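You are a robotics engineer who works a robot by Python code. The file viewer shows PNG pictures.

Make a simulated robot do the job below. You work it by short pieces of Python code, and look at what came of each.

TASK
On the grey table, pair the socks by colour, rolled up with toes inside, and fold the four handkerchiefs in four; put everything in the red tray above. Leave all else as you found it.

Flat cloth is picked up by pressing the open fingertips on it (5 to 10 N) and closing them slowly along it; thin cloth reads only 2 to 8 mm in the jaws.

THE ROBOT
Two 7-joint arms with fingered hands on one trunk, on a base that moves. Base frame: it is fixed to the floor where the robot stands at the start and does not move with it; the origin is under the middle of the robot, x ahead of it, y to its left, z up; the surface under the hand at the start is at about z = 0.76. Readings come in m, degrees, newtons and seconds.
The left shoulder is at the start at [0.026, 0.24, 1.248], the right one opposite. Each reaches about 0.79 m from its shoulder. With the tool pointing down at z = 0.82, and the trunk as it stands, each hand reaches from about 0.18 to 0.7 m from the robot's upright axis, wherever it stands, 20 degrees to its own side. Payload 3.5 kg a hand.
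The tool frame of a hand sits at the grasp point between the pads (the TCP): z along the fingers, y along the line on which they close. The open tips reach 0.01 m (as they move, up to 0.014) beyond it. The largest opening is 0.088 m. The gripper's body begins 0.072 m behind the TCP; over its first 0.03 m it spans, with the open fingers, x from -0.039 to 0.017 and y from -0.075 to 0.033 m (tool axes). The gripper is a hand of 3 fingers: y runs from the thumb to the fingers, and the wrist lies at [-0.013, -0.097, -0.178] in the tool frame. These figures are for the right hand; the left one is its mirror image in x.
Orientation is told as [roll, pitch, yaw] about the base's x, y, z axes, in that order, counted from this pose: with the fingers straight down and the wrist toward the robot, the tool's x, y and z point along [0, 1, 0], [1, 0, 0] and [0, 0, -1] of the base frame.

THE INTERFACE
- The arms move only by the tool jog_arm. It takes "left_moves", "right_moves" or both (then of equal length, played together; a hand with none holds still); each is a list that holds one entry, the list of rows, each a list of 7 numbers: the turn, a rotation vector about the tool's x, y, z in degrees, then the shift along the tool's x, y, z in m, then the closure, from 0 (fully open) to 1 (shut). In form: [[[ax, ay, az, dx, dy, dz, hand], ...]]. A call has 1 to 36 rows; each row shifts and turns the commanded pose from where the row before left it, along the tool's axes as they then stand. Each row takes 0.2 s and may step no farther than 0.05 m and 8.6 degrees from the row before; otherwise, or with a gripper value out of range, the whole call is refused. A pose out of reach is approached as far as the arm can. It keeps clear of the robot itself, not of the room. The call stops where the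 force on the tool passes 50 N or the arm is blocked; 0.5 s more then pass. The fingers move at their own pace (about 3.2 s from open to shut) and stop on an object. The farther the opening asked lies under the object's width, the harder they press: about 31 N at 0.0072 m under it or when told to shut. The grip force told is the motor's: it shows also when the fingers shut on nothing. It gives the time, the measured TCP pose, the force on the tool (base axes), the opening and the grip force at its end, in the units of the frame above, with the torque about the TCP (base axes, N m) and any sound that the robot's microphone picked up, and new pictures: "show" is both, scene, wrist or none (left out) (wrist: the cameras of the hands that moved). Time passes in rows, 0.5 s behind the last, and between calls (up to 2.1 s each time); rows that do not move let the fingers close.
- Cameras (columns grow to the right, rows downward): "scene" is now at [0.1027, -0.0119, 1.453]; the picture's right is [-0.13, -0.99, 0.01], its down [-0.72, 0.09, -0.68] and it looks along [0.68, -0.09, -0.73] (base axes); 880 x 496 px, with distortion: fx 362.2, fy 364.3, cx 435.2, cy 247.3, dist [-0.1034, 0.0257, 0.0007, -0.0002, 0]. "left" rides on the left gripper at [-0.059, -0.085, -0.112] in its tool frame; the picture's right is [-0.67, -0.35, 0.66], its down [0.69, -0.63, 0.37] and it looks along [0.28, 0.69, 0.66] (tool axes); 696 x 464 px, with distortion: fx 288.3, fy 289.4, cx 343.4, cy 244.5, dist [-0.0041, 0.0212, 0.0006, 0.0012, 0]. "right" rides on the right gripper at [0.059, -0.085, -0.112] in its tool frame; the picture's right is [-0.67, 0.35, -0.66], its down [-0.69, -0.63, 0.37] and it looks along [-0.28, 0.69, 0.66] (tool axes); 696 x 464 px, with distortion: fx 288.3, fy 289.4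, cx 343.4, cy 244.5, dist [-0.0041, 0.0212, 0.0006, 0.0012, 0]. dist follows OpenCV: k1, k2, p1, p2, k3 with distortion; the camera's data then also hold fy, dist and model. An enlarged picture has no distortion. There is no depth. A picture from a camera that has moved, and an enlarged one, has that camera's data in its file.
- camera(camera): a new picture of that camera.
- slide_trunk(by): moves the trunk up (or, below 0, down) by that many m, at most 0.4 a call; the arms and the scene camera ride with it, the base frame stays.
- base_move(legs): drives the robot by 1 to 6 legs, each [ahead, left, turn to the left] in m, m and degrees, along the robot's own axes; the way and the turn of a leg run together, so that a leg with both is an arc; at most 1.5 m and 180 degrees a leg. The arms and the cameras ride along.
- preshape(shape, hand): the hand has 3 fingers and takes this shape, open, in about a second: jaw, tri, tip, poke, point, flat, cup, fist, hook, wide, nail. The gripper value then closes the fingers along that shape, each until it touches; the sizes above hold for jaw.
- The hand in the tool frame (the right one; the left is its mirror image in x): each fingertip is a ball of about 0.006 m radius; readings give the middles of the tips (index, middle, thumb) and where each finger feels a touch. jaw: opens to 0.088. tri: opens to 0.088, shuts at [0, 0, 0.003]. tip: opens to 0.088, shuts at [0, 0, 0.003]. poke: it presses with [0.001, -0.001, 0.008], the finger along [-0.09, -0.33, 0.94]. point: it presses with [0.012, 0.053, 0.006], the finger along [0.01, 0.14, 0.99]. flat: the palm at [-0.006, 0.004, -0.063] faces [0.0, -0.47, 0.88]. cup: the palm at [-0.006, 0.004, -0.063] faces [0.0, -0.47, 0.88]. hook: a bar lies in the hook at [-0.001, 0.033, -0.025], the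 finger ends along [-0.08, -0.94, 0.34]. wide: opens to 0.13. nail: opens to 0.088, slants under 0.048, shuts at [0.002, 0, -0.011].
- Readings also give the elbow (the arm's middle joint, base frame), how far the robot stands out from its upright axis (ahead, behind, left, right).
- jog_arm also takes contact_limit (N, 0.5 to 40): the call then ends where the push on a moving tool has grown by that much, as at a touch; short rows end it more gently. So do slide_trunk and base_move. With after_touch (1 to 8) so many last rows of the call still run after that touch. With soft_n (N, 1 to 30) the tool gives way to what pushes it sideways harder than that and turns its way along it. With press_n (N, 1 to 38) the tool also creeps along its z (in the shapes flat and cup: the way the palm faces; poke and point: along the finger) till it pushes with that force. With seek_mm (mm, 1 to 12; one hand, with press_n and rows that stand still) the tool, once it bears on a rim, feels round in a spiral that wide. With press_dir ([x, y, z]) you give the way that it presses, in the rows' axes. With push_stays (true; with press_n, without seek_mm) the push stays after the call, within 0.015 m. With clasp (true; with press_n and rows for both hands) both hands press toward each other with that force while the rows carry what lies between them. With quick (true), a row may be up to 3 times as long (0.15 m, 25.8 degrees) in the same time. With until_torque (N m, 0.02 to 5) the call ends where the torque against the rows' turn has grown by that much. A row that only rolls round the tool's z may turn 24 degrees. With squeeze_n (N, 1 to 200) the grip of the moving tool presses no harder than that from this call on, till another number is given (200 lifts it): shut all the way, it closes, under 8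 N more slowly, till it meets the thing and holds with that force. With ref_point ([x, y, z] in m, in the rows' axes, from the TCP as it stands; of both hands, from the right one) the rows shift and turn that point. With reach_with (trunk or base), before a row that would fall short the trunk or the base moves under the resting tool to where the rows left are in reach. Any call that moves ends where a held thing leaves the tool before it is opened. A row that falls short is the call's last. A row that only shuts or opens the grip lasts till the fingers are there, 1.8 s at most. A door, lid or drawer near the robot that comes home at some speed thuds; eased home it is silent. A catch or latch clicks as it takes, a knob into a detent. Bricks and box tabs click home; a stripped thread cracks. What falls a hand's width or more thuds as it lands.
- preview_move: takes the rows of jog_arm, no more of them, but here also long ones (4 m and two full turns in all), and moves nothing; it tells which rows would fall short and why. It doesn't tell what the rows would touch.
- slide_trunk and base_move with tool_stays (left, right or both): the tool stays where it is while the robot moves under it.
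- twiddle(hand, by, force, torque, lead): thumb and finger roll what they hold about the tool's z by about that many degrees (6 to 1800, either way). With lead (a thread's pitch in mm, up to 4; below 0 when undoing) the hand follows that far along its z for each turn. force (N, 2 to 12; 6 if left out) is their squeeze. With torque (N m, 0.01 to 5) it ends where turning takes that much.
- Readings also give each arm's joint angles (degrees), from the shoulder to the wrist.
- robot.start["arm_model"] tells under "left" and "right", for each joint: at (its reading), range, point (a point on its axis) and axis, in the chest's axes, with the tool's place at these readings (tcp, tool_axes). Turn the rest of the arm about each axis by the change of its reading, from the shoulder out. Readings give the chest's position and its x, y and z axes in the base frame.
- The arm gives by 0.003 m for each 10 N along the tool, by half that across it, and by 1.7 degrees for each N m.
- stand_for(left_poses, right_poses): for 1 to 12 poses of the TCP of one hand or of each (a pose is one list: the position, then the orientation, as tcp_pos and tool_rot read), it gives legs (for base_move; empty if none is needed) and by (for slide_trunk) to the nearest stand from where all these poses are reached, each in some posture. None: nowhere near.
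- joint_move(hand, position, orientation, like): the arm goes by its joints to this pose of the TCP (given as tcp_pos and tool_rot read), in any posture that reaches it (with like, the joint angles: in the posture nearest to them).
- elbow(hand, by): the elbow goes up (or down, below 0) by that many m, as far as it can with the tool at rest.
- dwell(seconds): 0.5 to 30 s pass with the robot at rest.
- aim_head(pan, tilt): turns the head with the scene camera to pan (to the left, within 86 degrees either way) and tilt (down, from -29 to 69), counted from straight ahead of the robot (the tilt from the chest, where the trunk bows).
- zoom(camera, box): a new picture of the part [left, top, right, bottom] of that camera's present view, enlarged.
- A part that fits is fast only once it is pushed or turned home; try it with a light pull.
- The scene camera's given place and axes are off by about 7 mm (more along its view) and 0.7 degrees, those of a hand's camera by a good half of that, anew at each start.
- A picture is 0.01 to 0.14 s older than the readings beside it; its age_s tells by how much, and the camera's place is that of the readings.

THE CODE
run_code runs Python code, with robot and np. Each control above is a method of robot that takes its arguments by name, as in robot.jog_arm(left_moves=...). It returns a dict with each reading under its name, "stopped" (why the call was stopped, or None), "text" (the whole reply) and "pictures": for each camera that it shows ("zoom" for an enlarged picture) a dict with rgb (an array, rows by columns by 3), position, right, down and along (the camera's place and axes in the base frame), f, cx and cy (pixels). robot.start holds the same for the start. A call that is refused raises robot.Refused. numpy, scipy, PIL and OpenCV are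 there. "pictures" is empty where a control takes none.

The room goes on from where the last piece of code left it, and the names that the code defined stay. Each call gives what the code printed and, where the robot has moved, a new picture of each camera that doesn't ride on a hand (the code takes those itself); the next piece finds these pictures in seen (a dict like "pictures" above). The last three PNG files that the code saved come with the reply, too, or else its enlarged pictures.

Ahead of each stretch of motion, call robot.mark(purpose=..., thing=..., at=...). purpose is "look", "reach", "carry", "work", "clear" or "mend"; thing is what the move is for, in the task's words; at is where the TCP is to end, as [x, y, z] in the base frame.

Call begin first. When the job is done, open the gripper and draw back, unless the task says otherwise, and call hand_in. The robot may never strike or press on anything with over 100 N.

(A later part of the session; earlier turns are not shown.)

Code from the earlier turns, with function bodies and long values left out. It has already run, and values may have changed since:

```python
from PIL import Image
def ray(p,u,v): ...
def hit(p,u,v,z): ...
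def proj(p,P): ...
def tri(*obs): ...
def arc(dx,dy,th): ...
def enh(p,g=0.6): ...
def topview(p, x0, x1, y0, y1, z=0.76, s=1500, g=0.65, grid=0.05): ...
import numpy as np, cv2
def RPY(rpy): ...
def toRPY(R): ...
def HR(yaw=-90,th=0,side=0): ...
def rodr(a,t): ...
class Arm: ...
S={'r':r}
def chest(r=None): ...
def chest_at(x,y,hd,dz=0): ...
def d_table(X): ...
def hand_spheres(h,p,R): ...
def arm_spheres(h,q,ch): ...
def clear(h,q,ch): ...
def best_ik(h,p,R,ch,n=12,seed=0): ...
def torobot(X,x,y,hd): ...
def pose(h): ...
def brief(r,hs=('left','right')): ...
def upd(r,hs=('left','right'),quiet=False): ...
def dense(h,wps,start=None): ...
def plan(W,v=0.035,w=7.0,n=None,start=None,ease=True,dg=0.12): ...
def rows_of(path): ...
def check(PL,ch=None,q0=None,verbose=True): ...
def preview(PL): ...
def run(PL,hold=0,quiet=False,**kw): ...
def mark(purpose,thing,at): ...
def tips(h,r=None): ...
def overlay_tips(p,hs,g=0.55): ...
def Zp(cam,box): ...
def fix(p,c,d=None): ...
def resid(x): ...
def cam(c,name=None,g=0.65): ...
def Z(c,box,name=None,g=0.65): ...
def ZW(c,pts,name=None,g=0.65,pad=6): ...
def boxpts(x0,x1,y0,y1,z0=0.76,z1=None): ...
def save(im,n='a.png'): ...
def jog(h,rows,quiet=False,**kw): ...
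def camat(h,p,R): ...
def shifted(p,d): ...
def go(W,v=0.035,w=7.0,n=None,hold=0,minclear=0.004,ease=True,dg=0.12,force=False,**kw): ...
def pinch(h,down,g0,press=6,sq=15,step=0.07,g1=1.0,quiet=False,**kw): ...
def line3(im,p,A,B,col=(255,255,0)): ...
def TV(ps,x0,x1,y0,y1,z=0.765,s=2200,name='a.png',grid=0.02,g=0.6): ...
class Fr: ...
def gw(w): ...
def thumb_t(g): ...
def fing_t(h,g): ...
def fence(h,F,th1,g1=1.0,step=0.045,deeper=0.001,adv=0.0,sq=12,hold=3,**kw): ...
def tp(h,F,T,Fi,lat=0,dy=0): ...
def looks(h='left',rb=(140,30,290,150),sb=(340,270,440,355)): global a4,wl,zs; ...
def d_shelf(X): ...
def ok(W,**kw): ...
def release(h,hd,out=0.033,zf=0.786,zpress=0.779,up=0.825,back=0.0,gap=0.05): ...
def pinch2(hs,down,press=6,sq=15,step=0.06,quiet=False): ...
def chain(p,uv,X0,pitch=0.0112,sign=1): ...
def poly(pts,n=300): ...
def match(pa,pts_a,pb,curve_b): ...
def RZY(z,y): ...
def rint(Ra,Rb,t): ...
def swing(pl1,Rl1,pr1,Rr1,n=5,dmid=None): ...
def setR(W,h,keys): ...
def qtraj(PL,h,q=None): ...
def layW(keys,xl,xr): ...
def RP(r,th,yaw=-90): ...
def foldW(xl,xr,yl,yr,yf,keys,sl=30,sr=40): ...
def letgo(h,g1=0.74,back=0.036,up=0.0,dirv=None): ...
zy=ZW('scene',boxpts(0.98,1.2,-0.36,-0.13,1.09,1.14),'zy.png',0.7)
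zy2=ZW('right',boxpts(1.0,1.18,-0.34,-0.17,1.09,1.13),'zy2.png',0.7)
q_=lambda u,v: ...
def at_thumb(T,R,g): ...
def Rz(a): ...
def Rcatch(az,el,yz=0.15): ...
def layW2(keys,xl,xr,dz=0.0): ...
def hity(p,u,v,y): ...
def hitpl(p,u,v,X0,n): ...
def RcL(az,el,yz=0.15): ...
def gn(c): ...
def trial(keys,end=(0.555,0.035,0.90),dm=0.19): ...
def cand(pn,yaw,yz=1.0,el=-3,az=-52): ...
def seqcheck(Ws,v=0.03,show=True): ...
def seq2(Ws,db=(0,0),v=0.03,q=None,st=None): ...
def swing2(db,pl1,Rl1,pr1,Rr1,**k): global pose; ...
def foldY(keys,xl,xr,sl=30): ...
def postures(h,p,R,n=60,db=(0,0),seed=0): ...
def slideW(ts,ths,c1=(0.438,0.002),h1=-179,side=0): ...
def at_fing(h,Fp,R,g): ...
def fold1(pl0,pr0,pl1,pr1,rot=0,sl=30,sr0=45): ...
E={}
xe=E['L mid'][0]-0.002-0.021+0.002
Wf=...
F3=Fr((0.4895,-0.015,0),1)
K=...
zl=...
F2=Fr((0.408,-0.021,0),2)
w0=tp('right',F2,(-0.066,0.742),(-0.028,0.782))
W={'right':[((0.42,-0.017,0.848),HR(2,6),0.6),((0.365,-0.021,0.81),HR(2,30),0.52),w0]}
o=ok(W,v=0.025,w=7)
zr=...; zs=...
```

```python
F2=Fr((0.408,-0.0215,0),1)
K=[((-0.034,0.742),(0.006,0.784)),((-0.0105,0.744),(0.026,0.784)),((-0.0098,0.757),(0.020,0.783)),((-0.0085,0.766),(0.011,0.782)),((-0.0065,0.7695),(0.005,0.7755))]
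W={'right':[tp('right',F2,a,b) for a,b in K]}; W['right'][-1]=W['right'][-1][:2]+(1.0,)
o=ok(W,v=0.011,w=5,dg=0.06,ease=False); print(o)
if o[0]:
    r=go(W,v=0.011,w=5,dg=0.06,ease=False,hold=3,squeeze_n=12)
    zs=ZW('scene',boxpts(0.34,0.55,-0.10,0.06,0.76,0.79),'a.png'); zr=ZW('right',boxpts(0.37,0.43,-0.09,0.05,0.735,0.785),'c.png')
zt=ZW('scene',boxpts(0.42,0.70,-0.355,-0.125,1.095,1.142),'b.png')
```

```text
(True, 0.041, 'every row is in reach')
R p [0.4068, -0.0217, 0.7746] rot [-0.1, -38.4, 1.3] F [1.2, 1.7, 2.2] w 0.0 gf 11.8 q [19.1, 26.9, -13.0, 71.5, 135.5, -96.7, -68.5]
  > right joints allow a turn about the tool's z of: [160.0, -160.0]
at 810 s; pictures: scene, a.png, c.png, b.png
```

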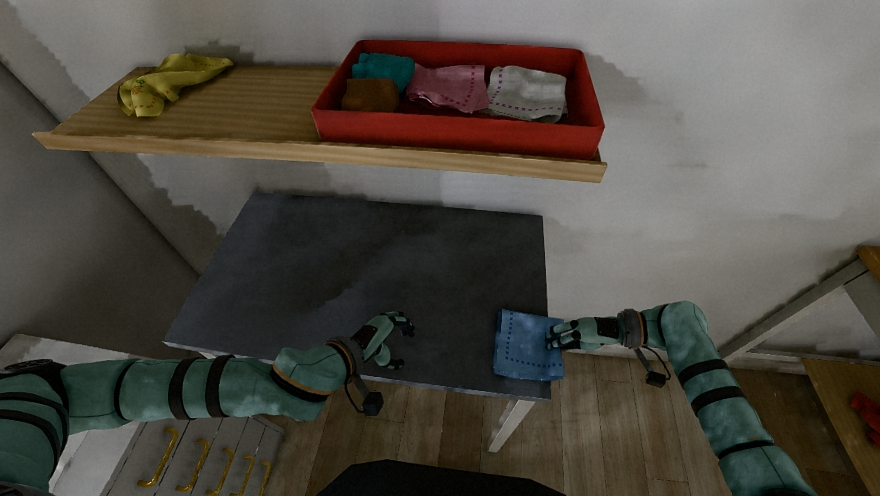

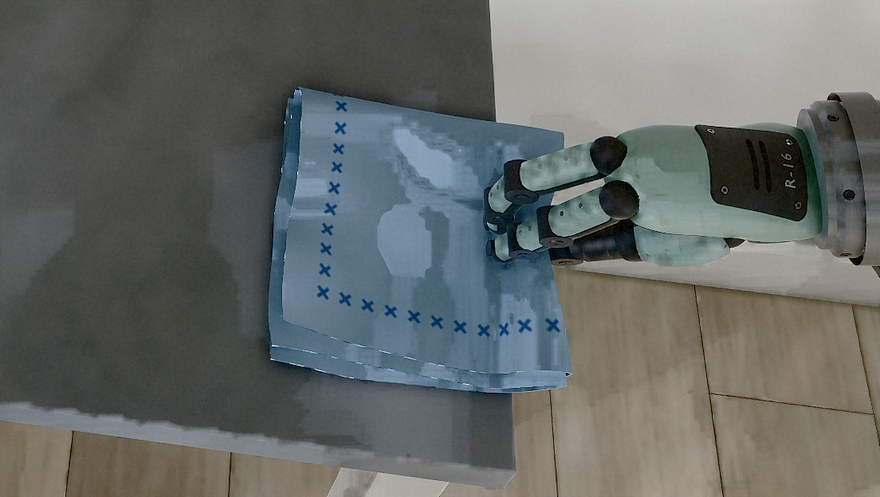

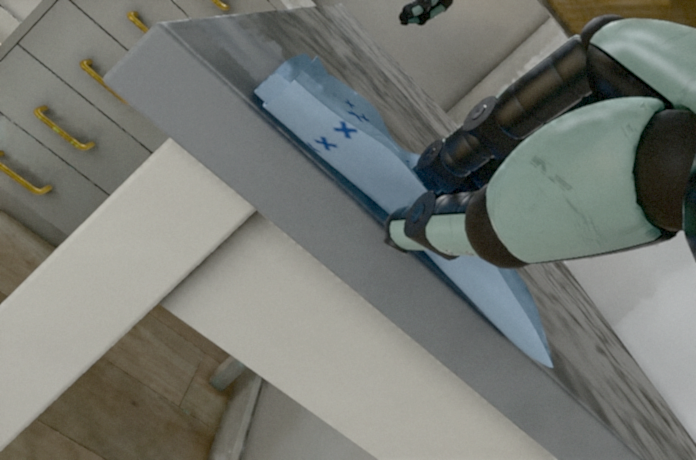

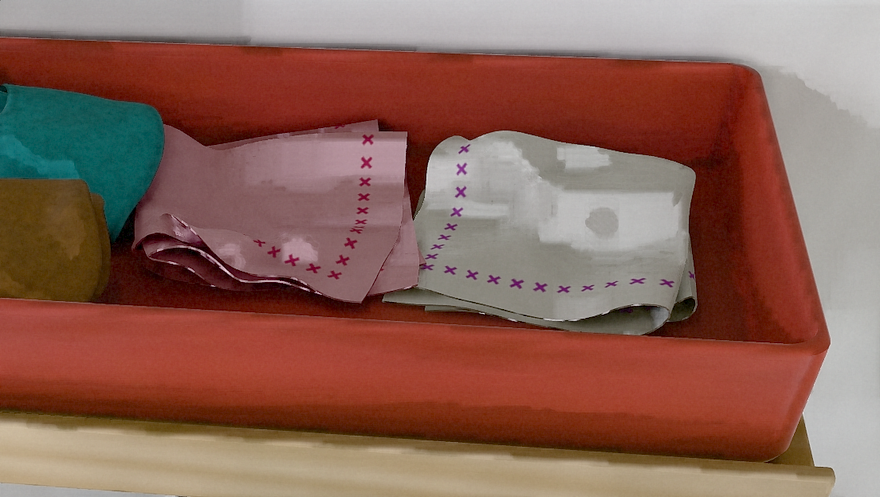

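```python
za=ZW('scene',boxpts(0.50,0.585,-0.235,-0.195,1.095,1.115),'a.png',0.45); zb=ZW('scene',boxpts(0.43,0.52,-0.24,-0.195,1.095,1.12),'b.png',0.45)
```

```text
at 810 s; pictures: a.png, b.png
```

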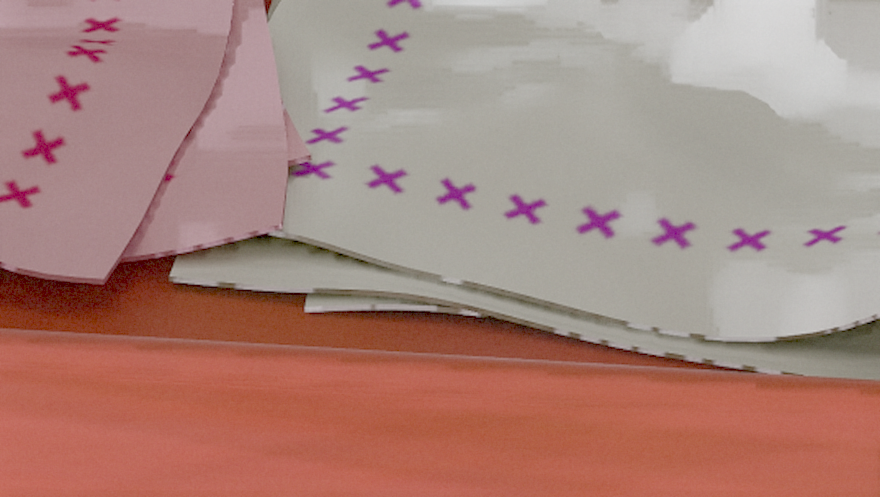

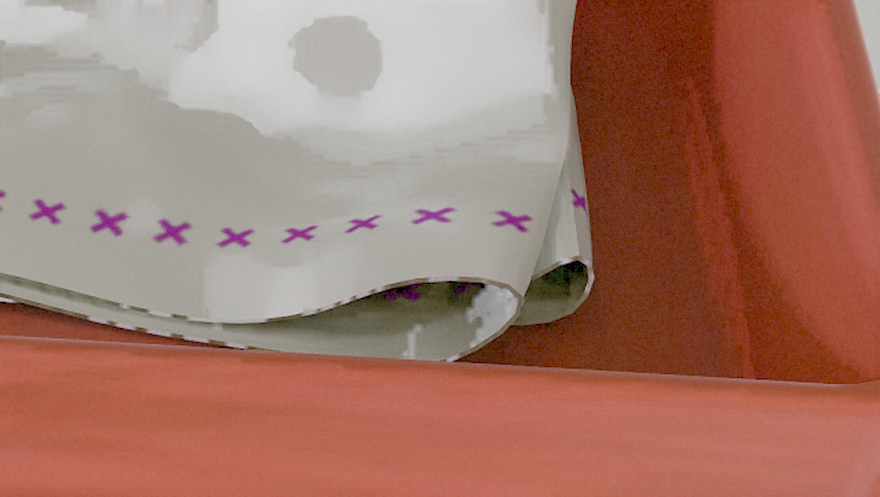

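```python
W={'right':[((0.415,-0.022,0.81),HR(-2,32),None),((0.45,-0.022,0.885),HR(-35,20),None),((0.495,-0.03,0.97),HR(-72,12),None),((0.512,-0.04,1.07),HR(-88,10),None),((0.51,-0.055,1.185),HR(-90,10),None)]}
xt=0.507
Wt={'right':[((xt,-0.105,1.19),HR(-90,8),None),((xt,-0.16,1.183),HR(-90,2),None),((xt,-0.21,1.165),HR(-90,-5),None),((xt,-0.243,1.147),HR(-90,-11),None),((xt,-0.255,1.137),HR(-90,-15),None)]}
seq2([W,Wt]); print(ok({'right':W['right']+Wt['right']},v=0.035)); print(qtraj(plan(W),'right')[::2].round())
```

```text
r [  59  -21   -6  123   38 -162   75] st14 e0.041 c0.050
 r [  94    2   11   39   44 -127   63] st14 e0.041 c0.059
(True, 0.051, 'every row is in reach')
[[  19.   27.  -13.   71.  136.  -97.  -69.]
 [  16.   31.  -14.   90.  123.  -84.  -55.]
 [  12.   33.  -14.  106.  104.  -71.  -37.]
 [  10.   32.  -16.  118.   81.  -67.  -13.]
 [  12.   28.  -18.  127.   62.  -76.   13.]
 [  15.   20.  -22.  133.   50.  -93.   36.]
 [  21.    9.  -25.  134.   43. -116.   55.]
 [  29.   -7.  -22.  133.   40. -141.   67.]
 [  42.  -21.  -15.  128.   40. -162.   77.]
 [  52.  -21.  -10.  126.   39. -162.   76.]
 [  59.  -21.   -6.  123.   38. -162.   75.]]
at 810 s; pictures: scene
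```

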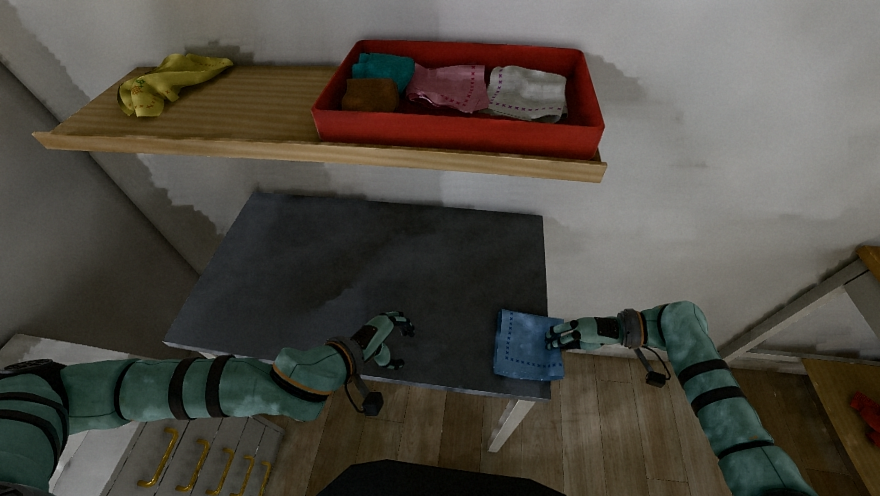

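```python
for a,b,c,d in [(HR(-20,16),HR(-42,4),HR(-62,0),HR(-80,4)),(HR(-25,16),RP(10,5,-52),RP(15,2,-72),RP(8,4,-85)),(HR(-15,14),HR(-35,0),HR(-55,-5),HR(-75,0))]:
    W={'right':[((0.415,-0.022,0.81),HR(-1,32),None),((0.45,-0.022,0.885),a,None),((0.49,-0.025,0.97),b,None),((0.51,-0.03,1.07),c,None),((0.51,-0.05,1.185),d,None)]}
    seq2([W,Wt]); print(ok({'right':W['right']+Wt['right']},v=0.035))
```

```text
r [  92   45  -45  120  115 -133  123] st16 e0.000 c0.044
 r [  98   18  -38   39   89 -116   72] st14 e0.000 c0.059
(True, 0.045, 'every row is in reach')
 r [  87   45  -40  121  113 -133  129] st15 e0.000 c0.041
 r [  97   17  -35   39   87 -118   72] st14 e0.000 c0.059
(True, 0.041, 'every row is in reach')
 r [  94   48  -47  117  116 -124  112] st17 e0.000 c0.040
 r [ 100   20  -46   39   95 -113   72] st14 e0.000 c0.059
(True, 0.04, 'every row is in reach')
at 810 s; pictures: scene
```

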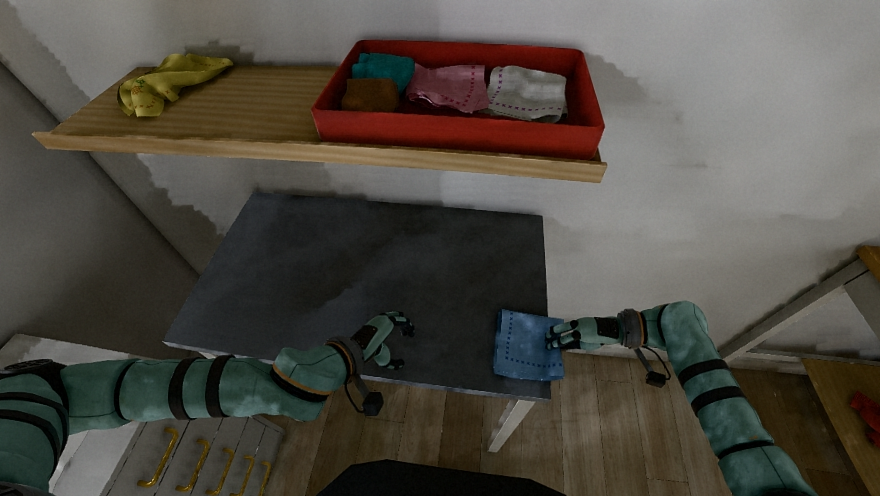

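```python
W={'right':[((0.415,-0.022,0.81),HR(-1,32),None),((0.45,-0.022,0.885),HR(-20,16),None),((0.49,-0.025,0.97),HR(-42,4),None),((0.51,-0.03,1.07),HR(-62,0),None),((0.51,-0.05,1.185),HR(-82,4),None)]}
mark('carry','blue handkerchief',(xt,-0.255,1.137))
r=go(W,v=0.028,w=6,hold=2)
zs=ZW('scene',boxpts(0.42,0.60,-0.12,-0.02,1.06,1.2),'a.png'); zr=cam('right','b.png')
```

```text
R p [0.5111, -0.0511, 1.1844] rot [-0.1, -3.6, -82.0] F [1.3, 1.8, -0.3] w 0.0 gf 11.8 q [94.0, 45.4, -46.8, 119.0, 116.6, -133.6, 126.3]
  > right joints allow a turn about the tool's z of: [80.0, -120.0]
at 816 s; pictures: scene, a.png, b.png
```

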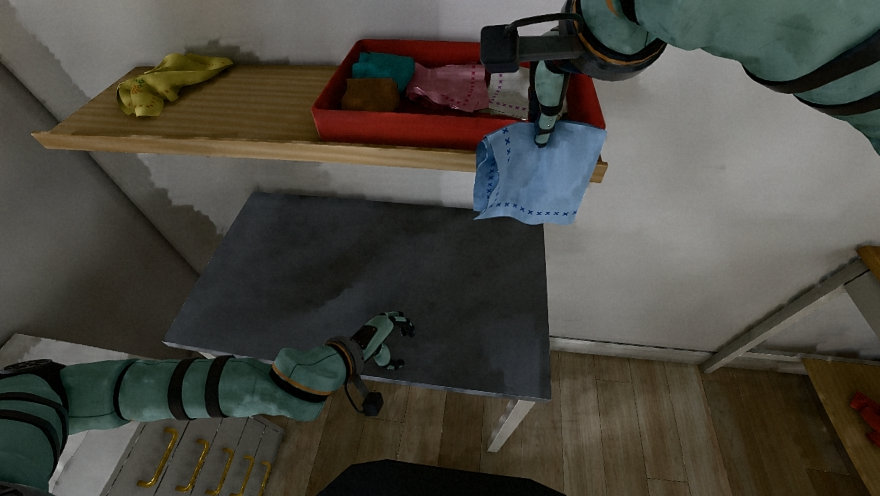

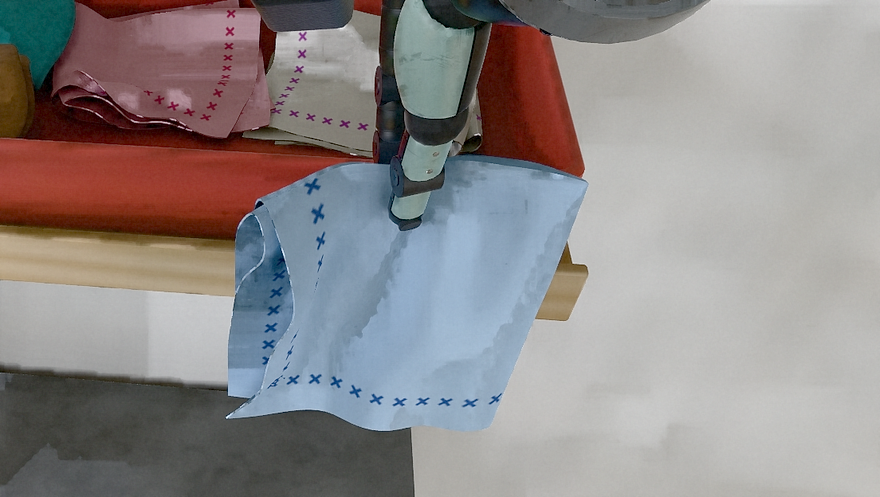

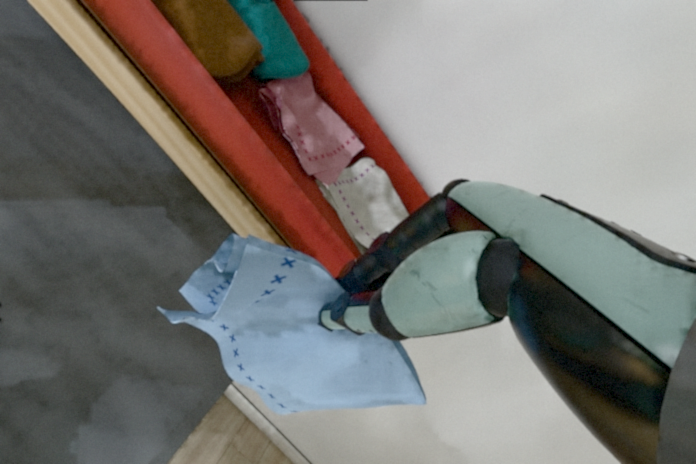

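```python
xt=0.507
Wt={'right':[((xt,-0.105,1.19),HR(-88,4),None),((xt,-0.16,1.183),HR(-90,0),None),((xt,-0.21,1.165),HR(-90,-6),None),((xt,-0.243,1.147),HR(-90,-11),None),((xt,-0.256,1.137),HR(-90,-15),None)]}
o=ok(Wt,v=0.018,w=5); print(o)
if o[0]:
    r=go(Wt,v=0.018,w=5,hold=2)
    zs=ZW('scene',boxpts(0.42,0.62,-0.33,-0.13,1.095,1.142),'a.png'); zr=cam('right','b.png',0.5)
```

```text
(True, 0.058, 'every row is in reach')
R p [0.5073, -0.2562, 1.1378] rot [-0.1, 14.5, -89.9] F [1.9, 2.1, 0.2] w 0.0 gf 12.7 q [97.9, 18.9, -39.3, 41.1, 90.3, -116.5, 72.9]
  > right joints allow a turn about the tool's z of: [20.0, -40.0]
at 819 s; pictures: scene, a.png, b.png
```

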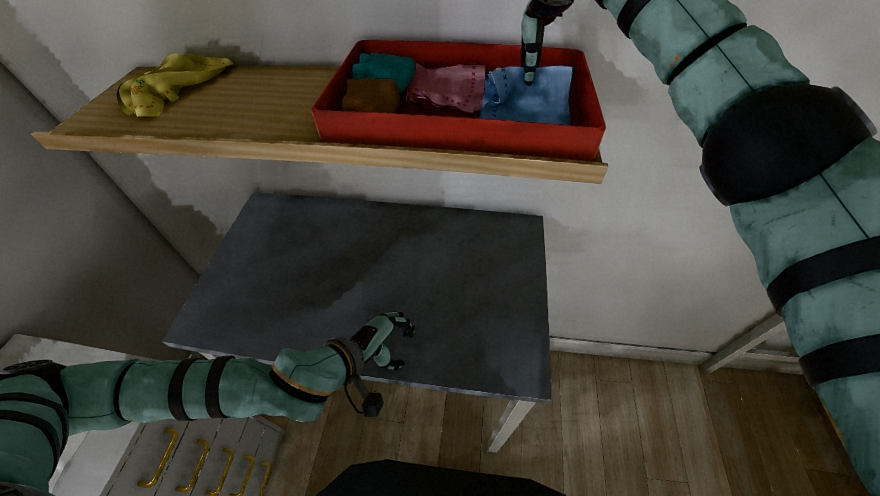

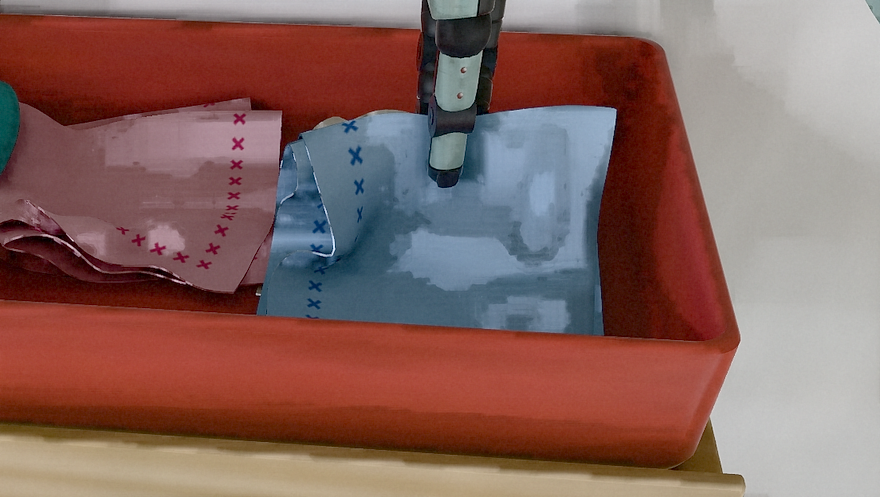

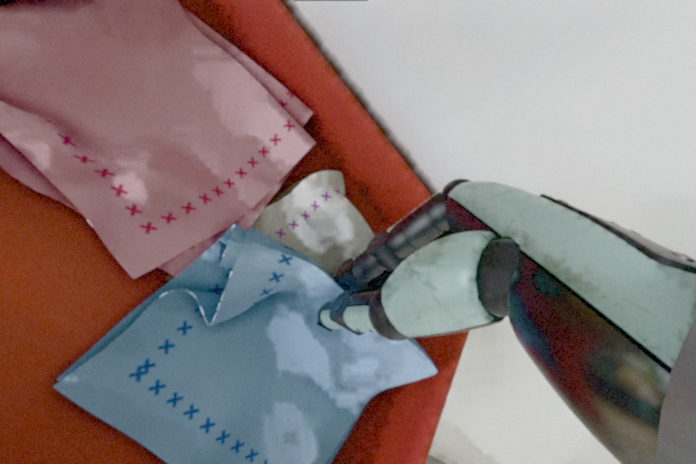

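```python
pR,RR=pose('right'); Tt=pR+RR@thumb_t(0.985)
W={'right':[at_thumb(Tt+[0,0.001,0.002],HR(-90,-14),0.80),at_thumb(Tt+[0,-0.010,0.007],HR(-90,-11),0.76),at_thumb(Tt+[0,-0.020,0.018],HR(-90,-7),0.74),((0.507,-0.275,1.185),HR(-90,0),0.72),((0.507,-0.215,1.21),HR(-90,4),0.70)]}
seq2([W],v=0.01); o=ok(W,v=0.012,dg=0.06); print(o,[np.round(w[0],3) for w in W['right']])
if o[0]:
    mark('clear','blue handkerchief',(0.507,-0.215,1.21))
    r=go(W,v=0.012,dg=0.06,hold=1)
    zs=ZW('scene',boxpts(0.42,0.62,-0.33,-0.13,1.095,1.142),'a.png'); zr=cam('right','b.png',0.5)
```

```text
r [  94   31  -41   78   91 -123   94] st6 e0.000 c0.036
(True, 0.038, 'every row is in reach') [array([ 0.507, -0.263,  1.14 ]), array([ 0.507, -0.276,  1.145]), array([ 0.507, -0.287,  1.157]), array([ 0.507, -0.275,  1.185]), array([ 0.507, -0.215,  1.21 ])]
R p [0.5066, -0.2139, 1.2101] rot [0.0, -3.6, -90.2] F [1.4, 1.1, -0.2] w 0.0269 gf 0.0 q [94.3, 31.3, -40.9, 77.7, 91.8, -124.1, 94.8]
  > right joints allow a turn about the tool's z of: [70.0, -90.0]
at 823 s; pictures: scene, a.png, b.png
```

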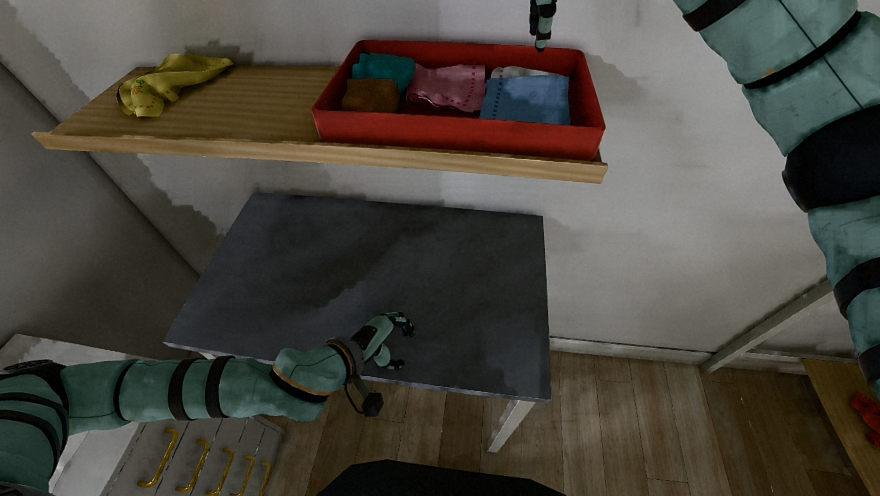

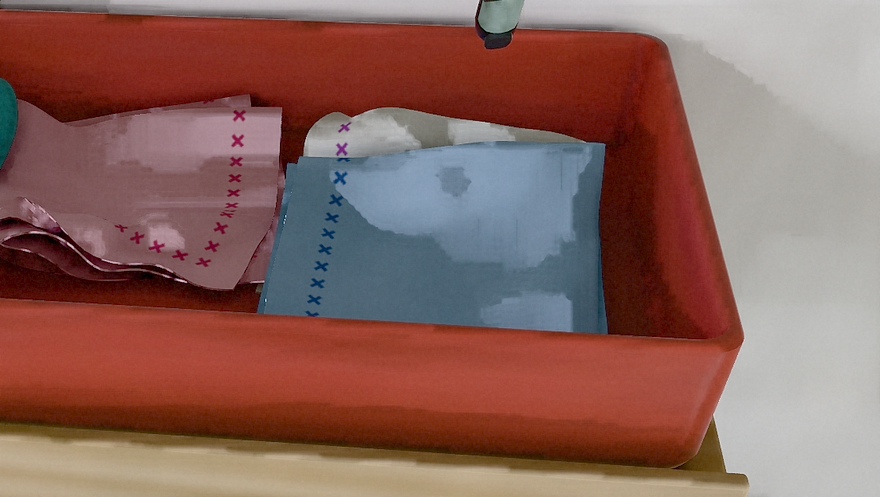

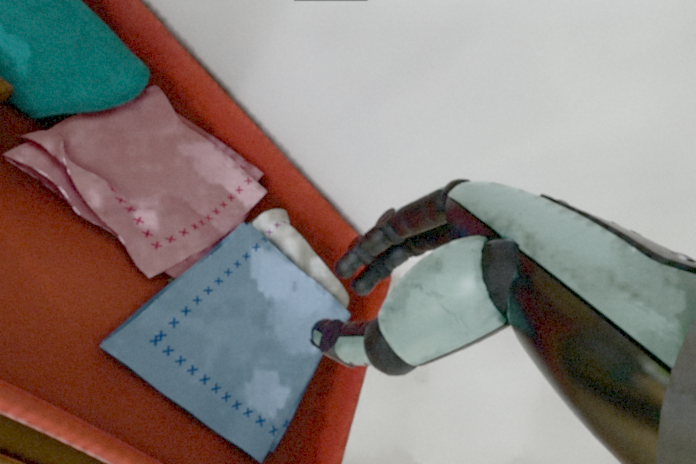

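```python
bxy=boxpts(0.96,1.22,-0.36,-0.15,1.09,1.14)
zy0=ZW('scene',bxy,'a.png',0.6)
ims=[]
for nm in ('zy','zy2'):
    p_=globals()[nm]; print(nm,np.round(p_['position'],3),np.round(p_['along'],2))
save(enh(zy2),'b.png'); save(enh(zy),'c.png')
```

```text
zy [0.712 0.267 1.384] [ 0.1  -0.61 -0.78]
zy2 [ 0.89  -0.018  1.237] [-0.06 -0.92 -0.38]
at 823 s; pictures: a.png, b.png, c.png
```

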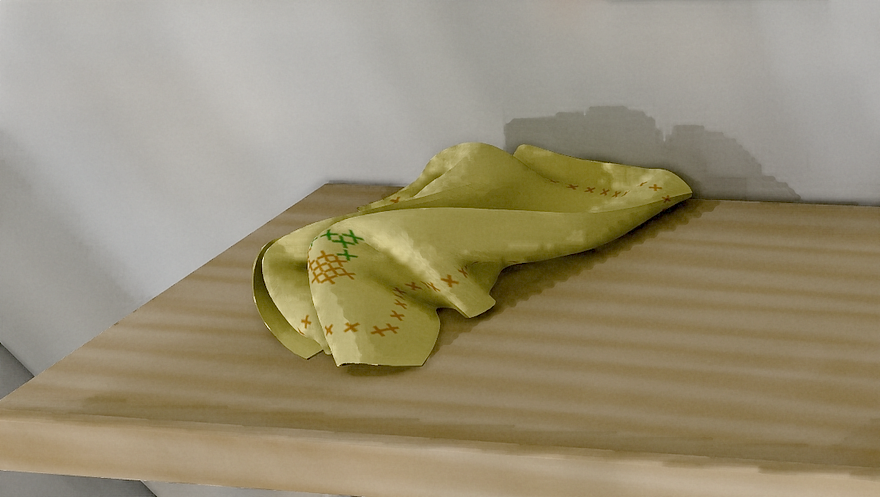

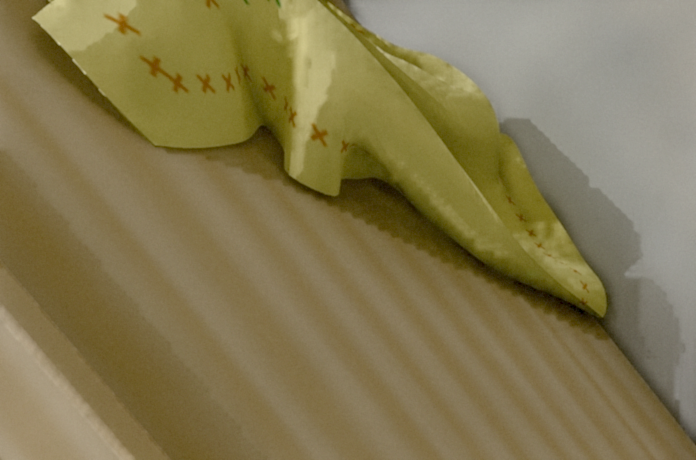

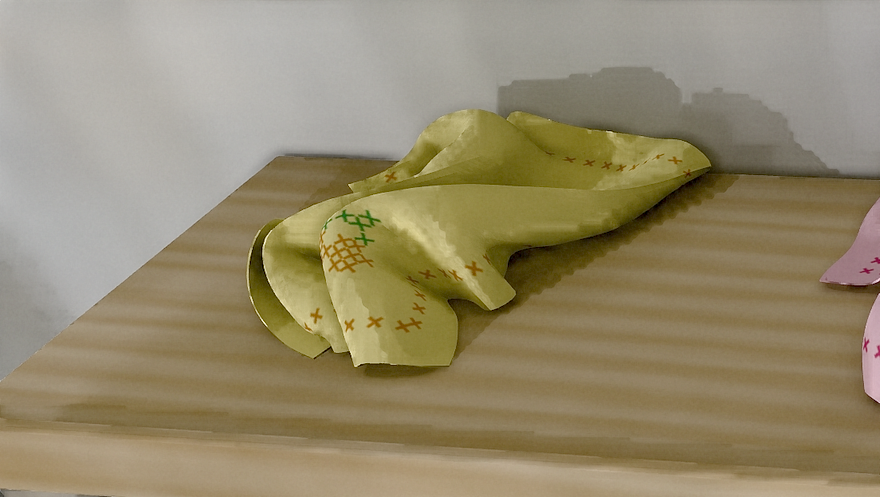

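```python
Y={}
for nm,a,b,c in [('tip',(421,366),(448,367),(155,147)),('st',(385,330),(409,325),(165,74)),('f1',(351,328),(375,322),(122,24)),('front kink',(338,367),(357,367),(33,18)),('side arch',(437,309),(449,299),(262,127)),('side bump',(472,318),(490,310),(338,195)),('right tip',(692,193),(711,166),(606,316))]:
    Y[nm],e=tri((zy0,*a),(zy,*b),(zy2,*c)); print(nm,Y[nm].round(4),e)
match(zy2,[(190,148),(220,146),(245,140)],zy,[(448,367),(457,340),(458,318),(449,299)])
for nm,a,b in [('2nd corner',(308,359),(315,358)),('top of flap',(318,237),(330,217)),('back left',(360,210),(348,184))]:
    print(nm,tri((zy0,*a),(zy,*b)))
```

```text
tip [ 1.1058 -0.1958  1.084 ] [0.0031, 0.0003, 0.0034]
st [ 1.1217 -0.2042  1.0971] [0.0029, 0.0002, 0.0027]
f1 [ 1.1313 -0.1975  1.1014] [0.0031, 0.0006, 0.0025]
front kink [ 1.1425 -0.1876  1.0865] [0.0029, 0.001, 0.0021]
side arch [ 1.1245 -0.2387  1.0892] [0.0027, 0.0009, 0.0034]
side bump [ 1.0878 -0.2239  1.0978] [0.006, 0.007, 0.0127]
right tip [ 1.0315 -0.3313  1.1092] [0.0015, 0.0028, 0.0021]
(190, 148) [451. 357.] [ 1.1354 -0.2352  1.0638] 0.0
(220, 146) [457. 337.] [ 1.1336 -0.2422  1.0692] 0.0
(245, 140) [458. 319.] [ 1.1364 -0.2516  1.0726] 0.0
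2nd corner (array([ 1.1543, -0.1832,  1.0917]), [0.0006, 0.0006])
top of flap (array([ 1.1476, -0.2223,  1.1311]), [0.0008, 0.0008])
back left (array([ 1.1846, -0.2838,  1.1146]), [0.0011, 0.0011])
at 823 s; pictures: none, as the robot has not moved
```

```python
Rw=Rcatch(-15,-25,0.15)
W={'right':[((0.50,-0.10,1.21),HR(-84,6),0.65),((0.485,-0.025,1.13),RP(15,6,-80),0.6),((0.47,-0.01,1.0),RP(40,6,-88),0.58),((0.47,-0.005,0.90),Rw,0.58)],
   'left':[((0.70,0.0,0.89),RP(-20,12,-97),0.6),((0.73,-0.03,1.0),RP(-15,12,-97),0.6),((0.745,-0.04,1.11),RP(-10,14,-95),0.6),((0.77,-0.075,1.19),RP(-5,18,-92),0.6)]}
seq2([W]); print(ok(W)); _=check(plan(W))
st={'left':(np.array([0.91,-0.075,1.19]),RP(-5,18,-92),0.6)}
q_l=qtraj(plan(W),'left')[-1]
for hd in (-50,-65):
    W2={'left':[((1.0,-0.12,1.18),HR((hd-92)/2,25),0.6),((1.075,-0.165,1.135),HR(hd,32),0.6),((1.115,-0.20,1.108),HR(hd,35),0.6)]}
    seq2([W2],db=(0.14,0),q={'left':q_l},st=dict(st))
```

```text
r [ -7  26 -21 126  41 -34  65] st13 e0.000 c0.064 l [  57   53   -6  132  102 -136  103] st22 e0.002 c0.052
(True, 0.052, 'every row is in reach')
right rows 16 clear shelf/table/wall [0.065 0.131 0.123] at [ 9 16  0] ikerr 0.0002 qend [ -7.  26. -21. 126.  42. -34.  64.]
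left rows 16 clear shelf/table/wall [0.052 0.08  0.278] at [ 9  0 16] ikerr 0.0013 qend [  57.   55.   -7.  132.  102. -134.  103.]
arm-arm 0.205 at 9
 l [  45   61  -22  108   41 -110  103] st10 e0.000 c0.010
 l [ 34  53  -3 111  37 -91  73] st10 e0.000 c0.004
at 823 s; pictures: scene
```

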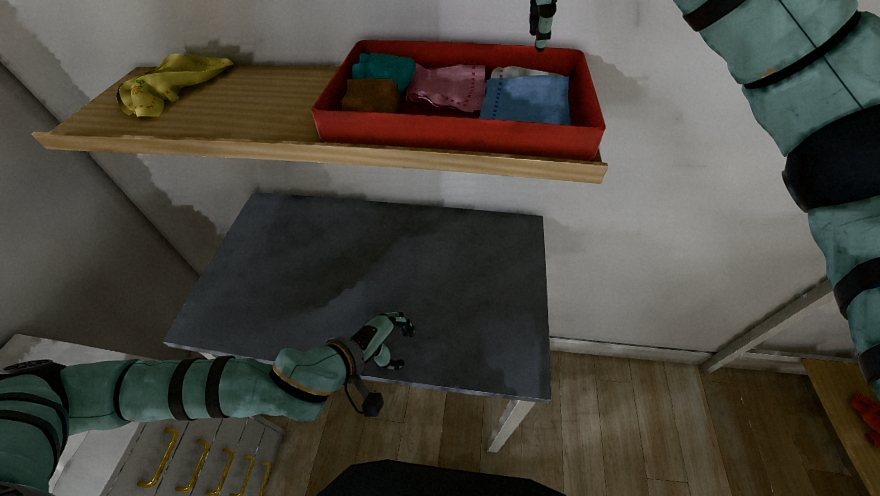

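```python
mark('reach','yellow handkerchief',(0.77,-0.075,1.19))
r=go(W)
mark('reach','yellow handkerchief',(0.91,-0.075,1.19))
r=upd(robot.base_move(legs=[[0,0.14,0]]))
print(r['text'][:600])
zy3=ZW('scene',[(1.0,-0.12,1.09),(1.22,-0.36,1.15),(1.0,-0.36,1.15),(1.22,-0.12,1.09)],'a.png')
pl=cam('left','b.png')
```

```text
R p [0.4711, -0.007, 0.8999] rot [64.8, -7.1, -101.5] F [0.3, 1.4, 2.8] w 0.0367 gf 0.1 q [-5.5, 27.6, -21.8, 125.8, 39.7, -33.3, 67.1]
L p [0.7703, -0.0733, 1.1906] rot [-4.9, -18.4, -91.9] F [0.5, 0.0, -2.4] w 0.0355 gf 0.1 q [71.6, 82.1, -33.2, 133.5, 93.3, -96.1, 97.9]
  > left joints allow a turn about the tool's z of: [120.0, -50.0]
  > right joints allow a turn about the tool's z of: [80.0, -290.0]
L p [0.9081, -0.0725, 1.1904] rot [-5.1, -18.3, -91.8] F [1.5, -1.8, -2.7] w 0.0355 gf 0.1 q [71.5, 82.3, -33.0, 133.5, 93.4, -96.0, 98.0]
R p [0.6083, -0.0063, 0.8998] rot [64.7, -7.1, -101.5] F [-0.7, -0.4, 2.7] w 0.0367 gf 0.2 q [-5.5, 27.6, -21.8, 125.8, 39.7, -33.4, 67.1]
clock: 829.4
left_tcp_pos: [0.9081, -0.0725, 1.1904]
left_tool_rot: [-5.1, -18.3, -91.8]
left_contact_force: [1.5, -1.8, -2.7]
left_torque: [-0.17, 0.17, -0.18]
left_gripper_width: 0.0355
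left_grip_force: 0.1
left_shape: jaw
left_fingertips: [[-0.0052, 0.0229, 0.0042], [0.0089, 0.0245, 0.0029], [0.0, -0.0244, 0.0024]]
left_joint angles: [71.5, 82.3, -33.0, 133.5, 93.4, -96.0, 98.0]
left_elbow: [1.192, 0.183, 1.241]
right_tcp_pos: [0.6083, -0.0063, 0.8998]
right_tool_rot: [64.7, -7.1, -101.5]
right_contact_force: [-0.7, -0.4, 2.7]
right_torque: [0.15, 0.52, 0.0]
right_gripper_width: 0.0367
righ
at 829 s; pictures: scene, a.png, b.png
```

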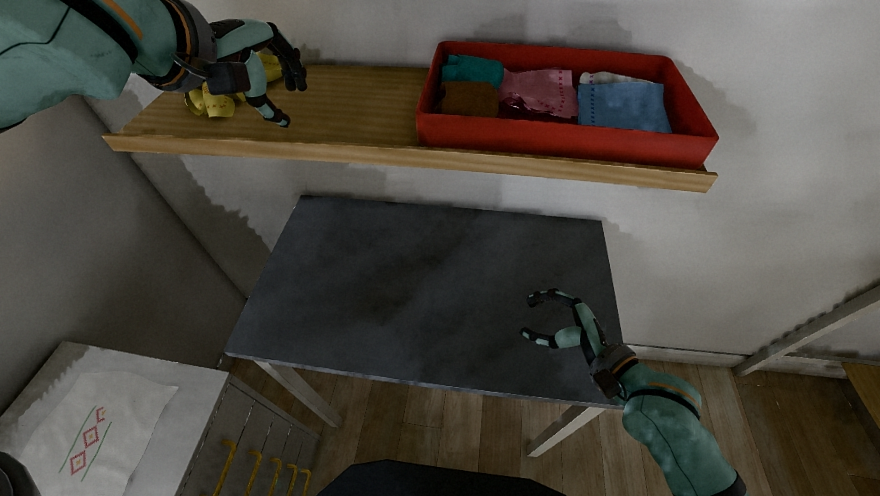

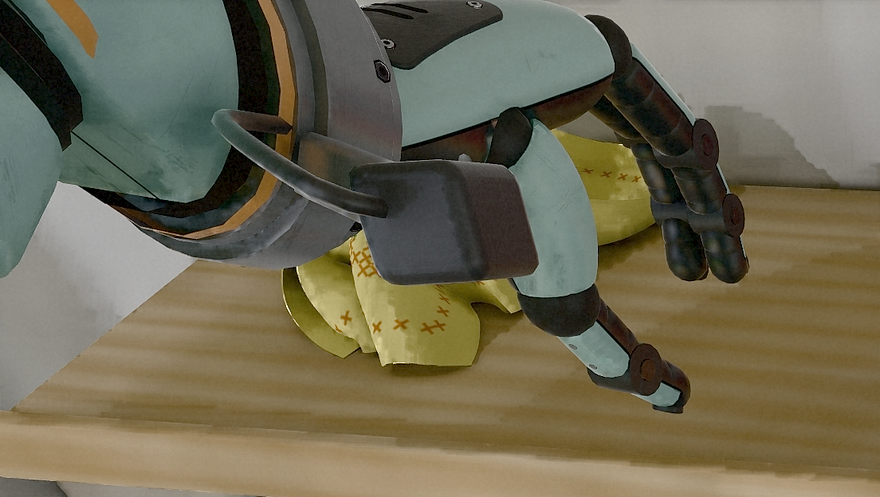

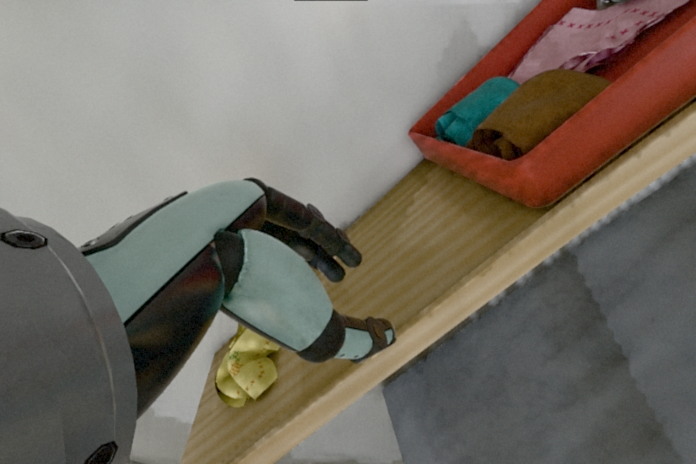

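```python
zl0=Z('left',(195,315,305,420),'a.png')
Image.fromarray(enh(zy,0.65)).save('b.png')
Image.fromarray(enh(zy2,0.65)).save('c.png')
for n in ('zy','zy0','zy2'): print(n,np.round(globals()[n]['position'],3),globals()[n]['rgb'].shape)
print(np.round(zl0['position'],3), np.round(zy3['position'],3))
```

```text
zy [0.712 0.267 1.384] (497, 880, 3)
zy0 [0.569 0.262 1.385] (497, 880, 3)
zy2 [ 0.89  -0.018  1.237] (460, 696, 3)
[0.868 0.046 1.275] [0.705 0.264 1.384]
at 829 s; pictures: a.png, b.png, c.png
```

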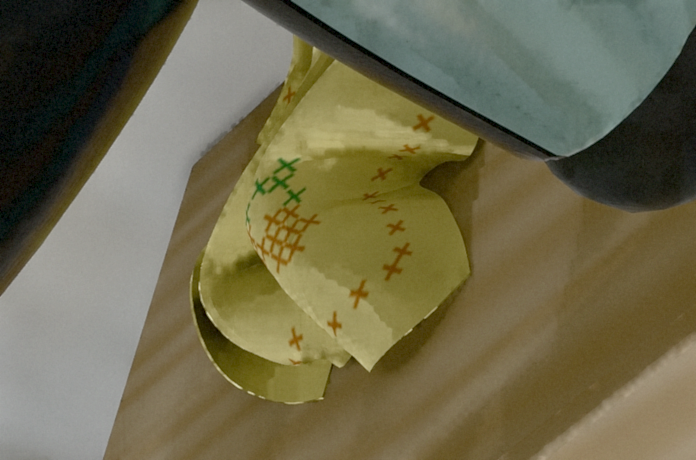

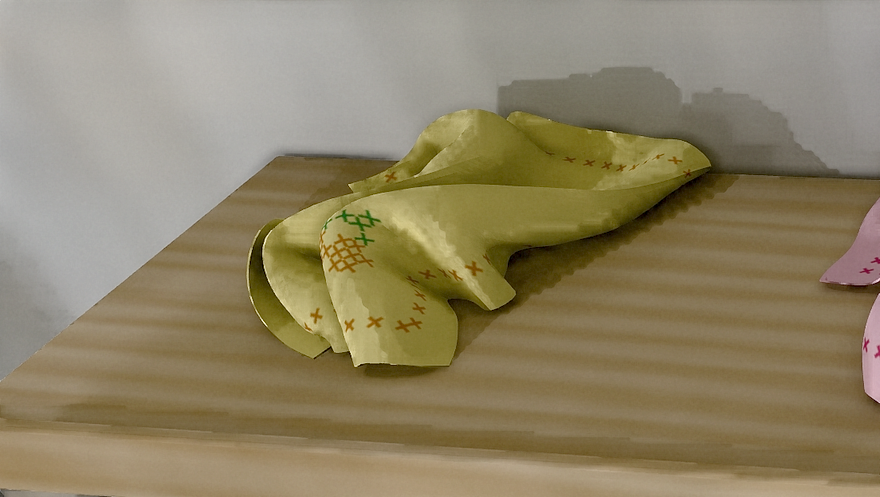

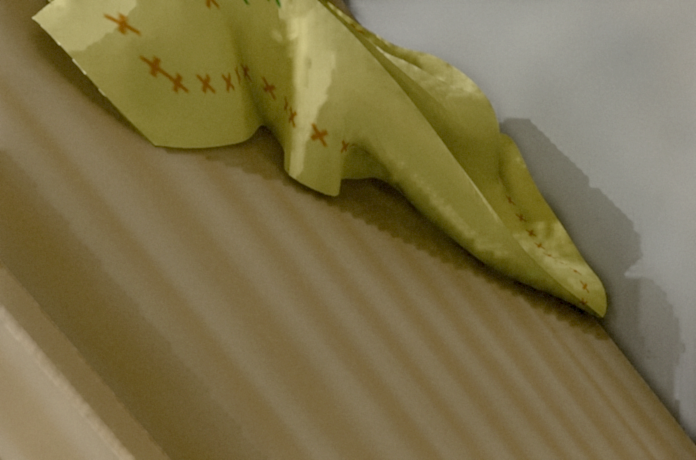

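```python
pts={'tip':((450,366),(470,270),(155,146)),'st':((409,325),(397,262),(163,75)),'fl':((355,366),(370,372),(33,20)),'arch':((450,299),(420,185),(262,127)),
's1':((375,323),(359,293),(123,23)),'s_2':((420,309),(396,227),(205,83)),'s_far':((473,268),(423,123),(319,134)),'lobe':((514,297),(470,156),(338,194))}
for k,(a,b,c) in pts.items():
    X,e=tri((zy,*a),(zl0,*b),(zy2,*c)); print(k,X.round(4),e)
print(S['r']['left_fingertips'])
```

```text
tip [ 1.1053 -0.2012  1.0819] [0.0033, 0.0045, 0.0012]
st [ 1.1211 -0.2085  1.0951] [0.0031, 0.0044, 0.0013]
fl [ 1.1422 -0.1919  1.0849] [0.0028, 0.0044, 0.0017]
arch [ 1.1291 -0.2488  1.0839] [0.0033, 0.004, 0.0007]
s1 [ 1.1307 -0.2023  1.0997] [0.0032, 0.0048, 0.0019]
s_2 [ 1.122  -0.2203  1.0962] [0.0033, 0.0046, 0.0015]
s_far [ 1.1057 -0.2439  1.1027] [0.0042, 0.0046, 0.0009]
lobe [ 1.1176 -0.2699  1.0728] [0.0014, 0.006, 0.005]
[[-0.0052, 0.0229, 0.0042], [0.0089, 0.0245, 0.0029], [0.0, -0.0244, 0.0024]]
at 829 s; pictures: none, as the robot has not moved
```

```python
for hd,th in [(-20,25),(-30,28),(-40,28),(-50,28),(-30,35)]:
    h_=np.array([np.cos(np.radians(hd)),np.sin(np.radians(hd)),0])
    P=np.array([1.118,-0.215,1.106])
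    W1={'left':[((0.98,-0.12,1.185),HR((hd-92)/2,22),0.6),(P-0.045*h_+[0,0,0.02],HR(hd,th),0.62)]}
    W2={'left':[(P,HR(hd,th),0.8)]}
    print(hd,th,ok(W1)); seq2([W1,W2])
```

```text
-20 25 (True, 0.046, 'every row is in reach')
 l [  90   62  -73   89   98 -148  163] st8 e0.000 c0.046
 l [  84   63  -70   84   84 -135  149] st6 e0.000 c0.026
-30 28 (True, 0.039, 'every row is in reach')
 l [  82   67  -65   99   84 -140  151] st7 e0.000 c0.039
 l [  79   67  -65   92   72 -126  138] st6 e0.000 c0.023
-40 28 (True, 0.031, 'every row is in reach')
 l [  74   72  -57  106   73 -127  135] st6 e0.000 c0.031
 l [  72   71  -58   98   63 -114  125] st5 e0.000 c0.023
-50 28 (True, 0.027, 'every row is in reach')
 l [  67   77  -50  112   65 -112  121] st5 e0.000 c0.027
 l [  66   75  -51  102   57 -100  113] st5 e0.000 c0.023
-30 35 (True, 0.031, 'every row is in reach')
 l [  81   66  -68  101   80 -144  155] st7 e0.000 c0.031
 l [  79   67  -69   94   67 -128  143] st6 e0.000 c0.014
at 829 s; pictures: scene
```

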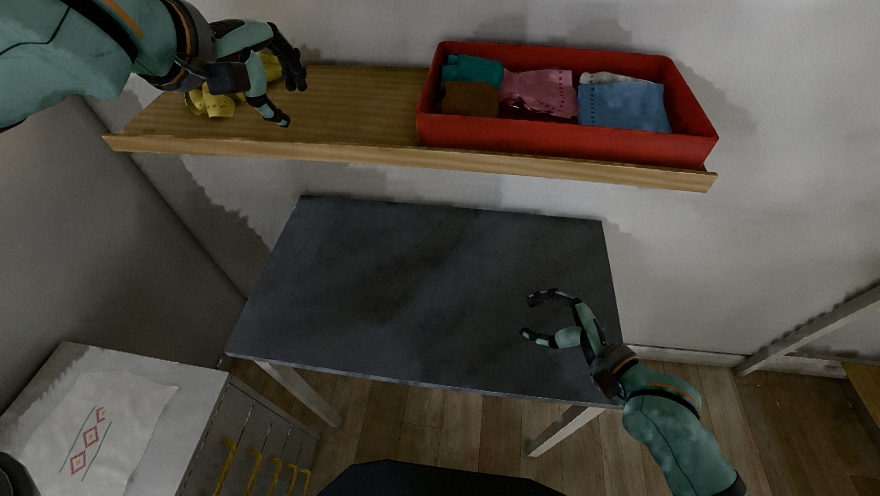

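```python
hd,th=-35,28
W1={'left':[((0.98,-0.125,1.178),HR(-65,23),0.6),((1.065,-0.178,1.135),HR(hd,th),0.62)]}
print(ok(W1)); seq2([W1])
mark('reach','yellow handkerchief',(1.065,-0.178,1.135))
r=go(W1,hold=1)
B=[(1.08,-0.17,1.09),(1.19,-0.17,1.09),(1.08,-0.28,1.09),(1.19,-0.28,1.14),(1.19,-0.17,1.14),(1.08,-0.28,1.14)]
zl1=ZW('left',B,'a.png'); zs1=ZW('scene',B+[(1.02,-0.15,1.09)],'b.png'); pl=cam('left','c.png')
print(np.round(zl1['position'],3),tips('left').round(4))
```

```text
(True, 0.038, 'every row is in reach')
 l [  80   69  -61  106   85 -141  149] st6 e0.000 c0.038
L p [1.0648, -0.1777, 1.1356] rot [0.1, -28.1, -34.9] F [0.6, -0.3, -2.6] w 0.0348 gf 0.0 q [80.1, 69.3, -61.4, 106.3, 85.7, -141.7, 149.6]
  > left joints allow a turn about the tool's z of: [190.0, -10.0]
[ 0.928 -0.149  1.195] [[ 1.0795 -0.1941  1.1434]
 [ 1.0874 -0.1822  1.1436]
 [ 1.0481 -0.166   1.122 ]]
at 832 s; pictures: scene, a.png, b.png, c.png
```

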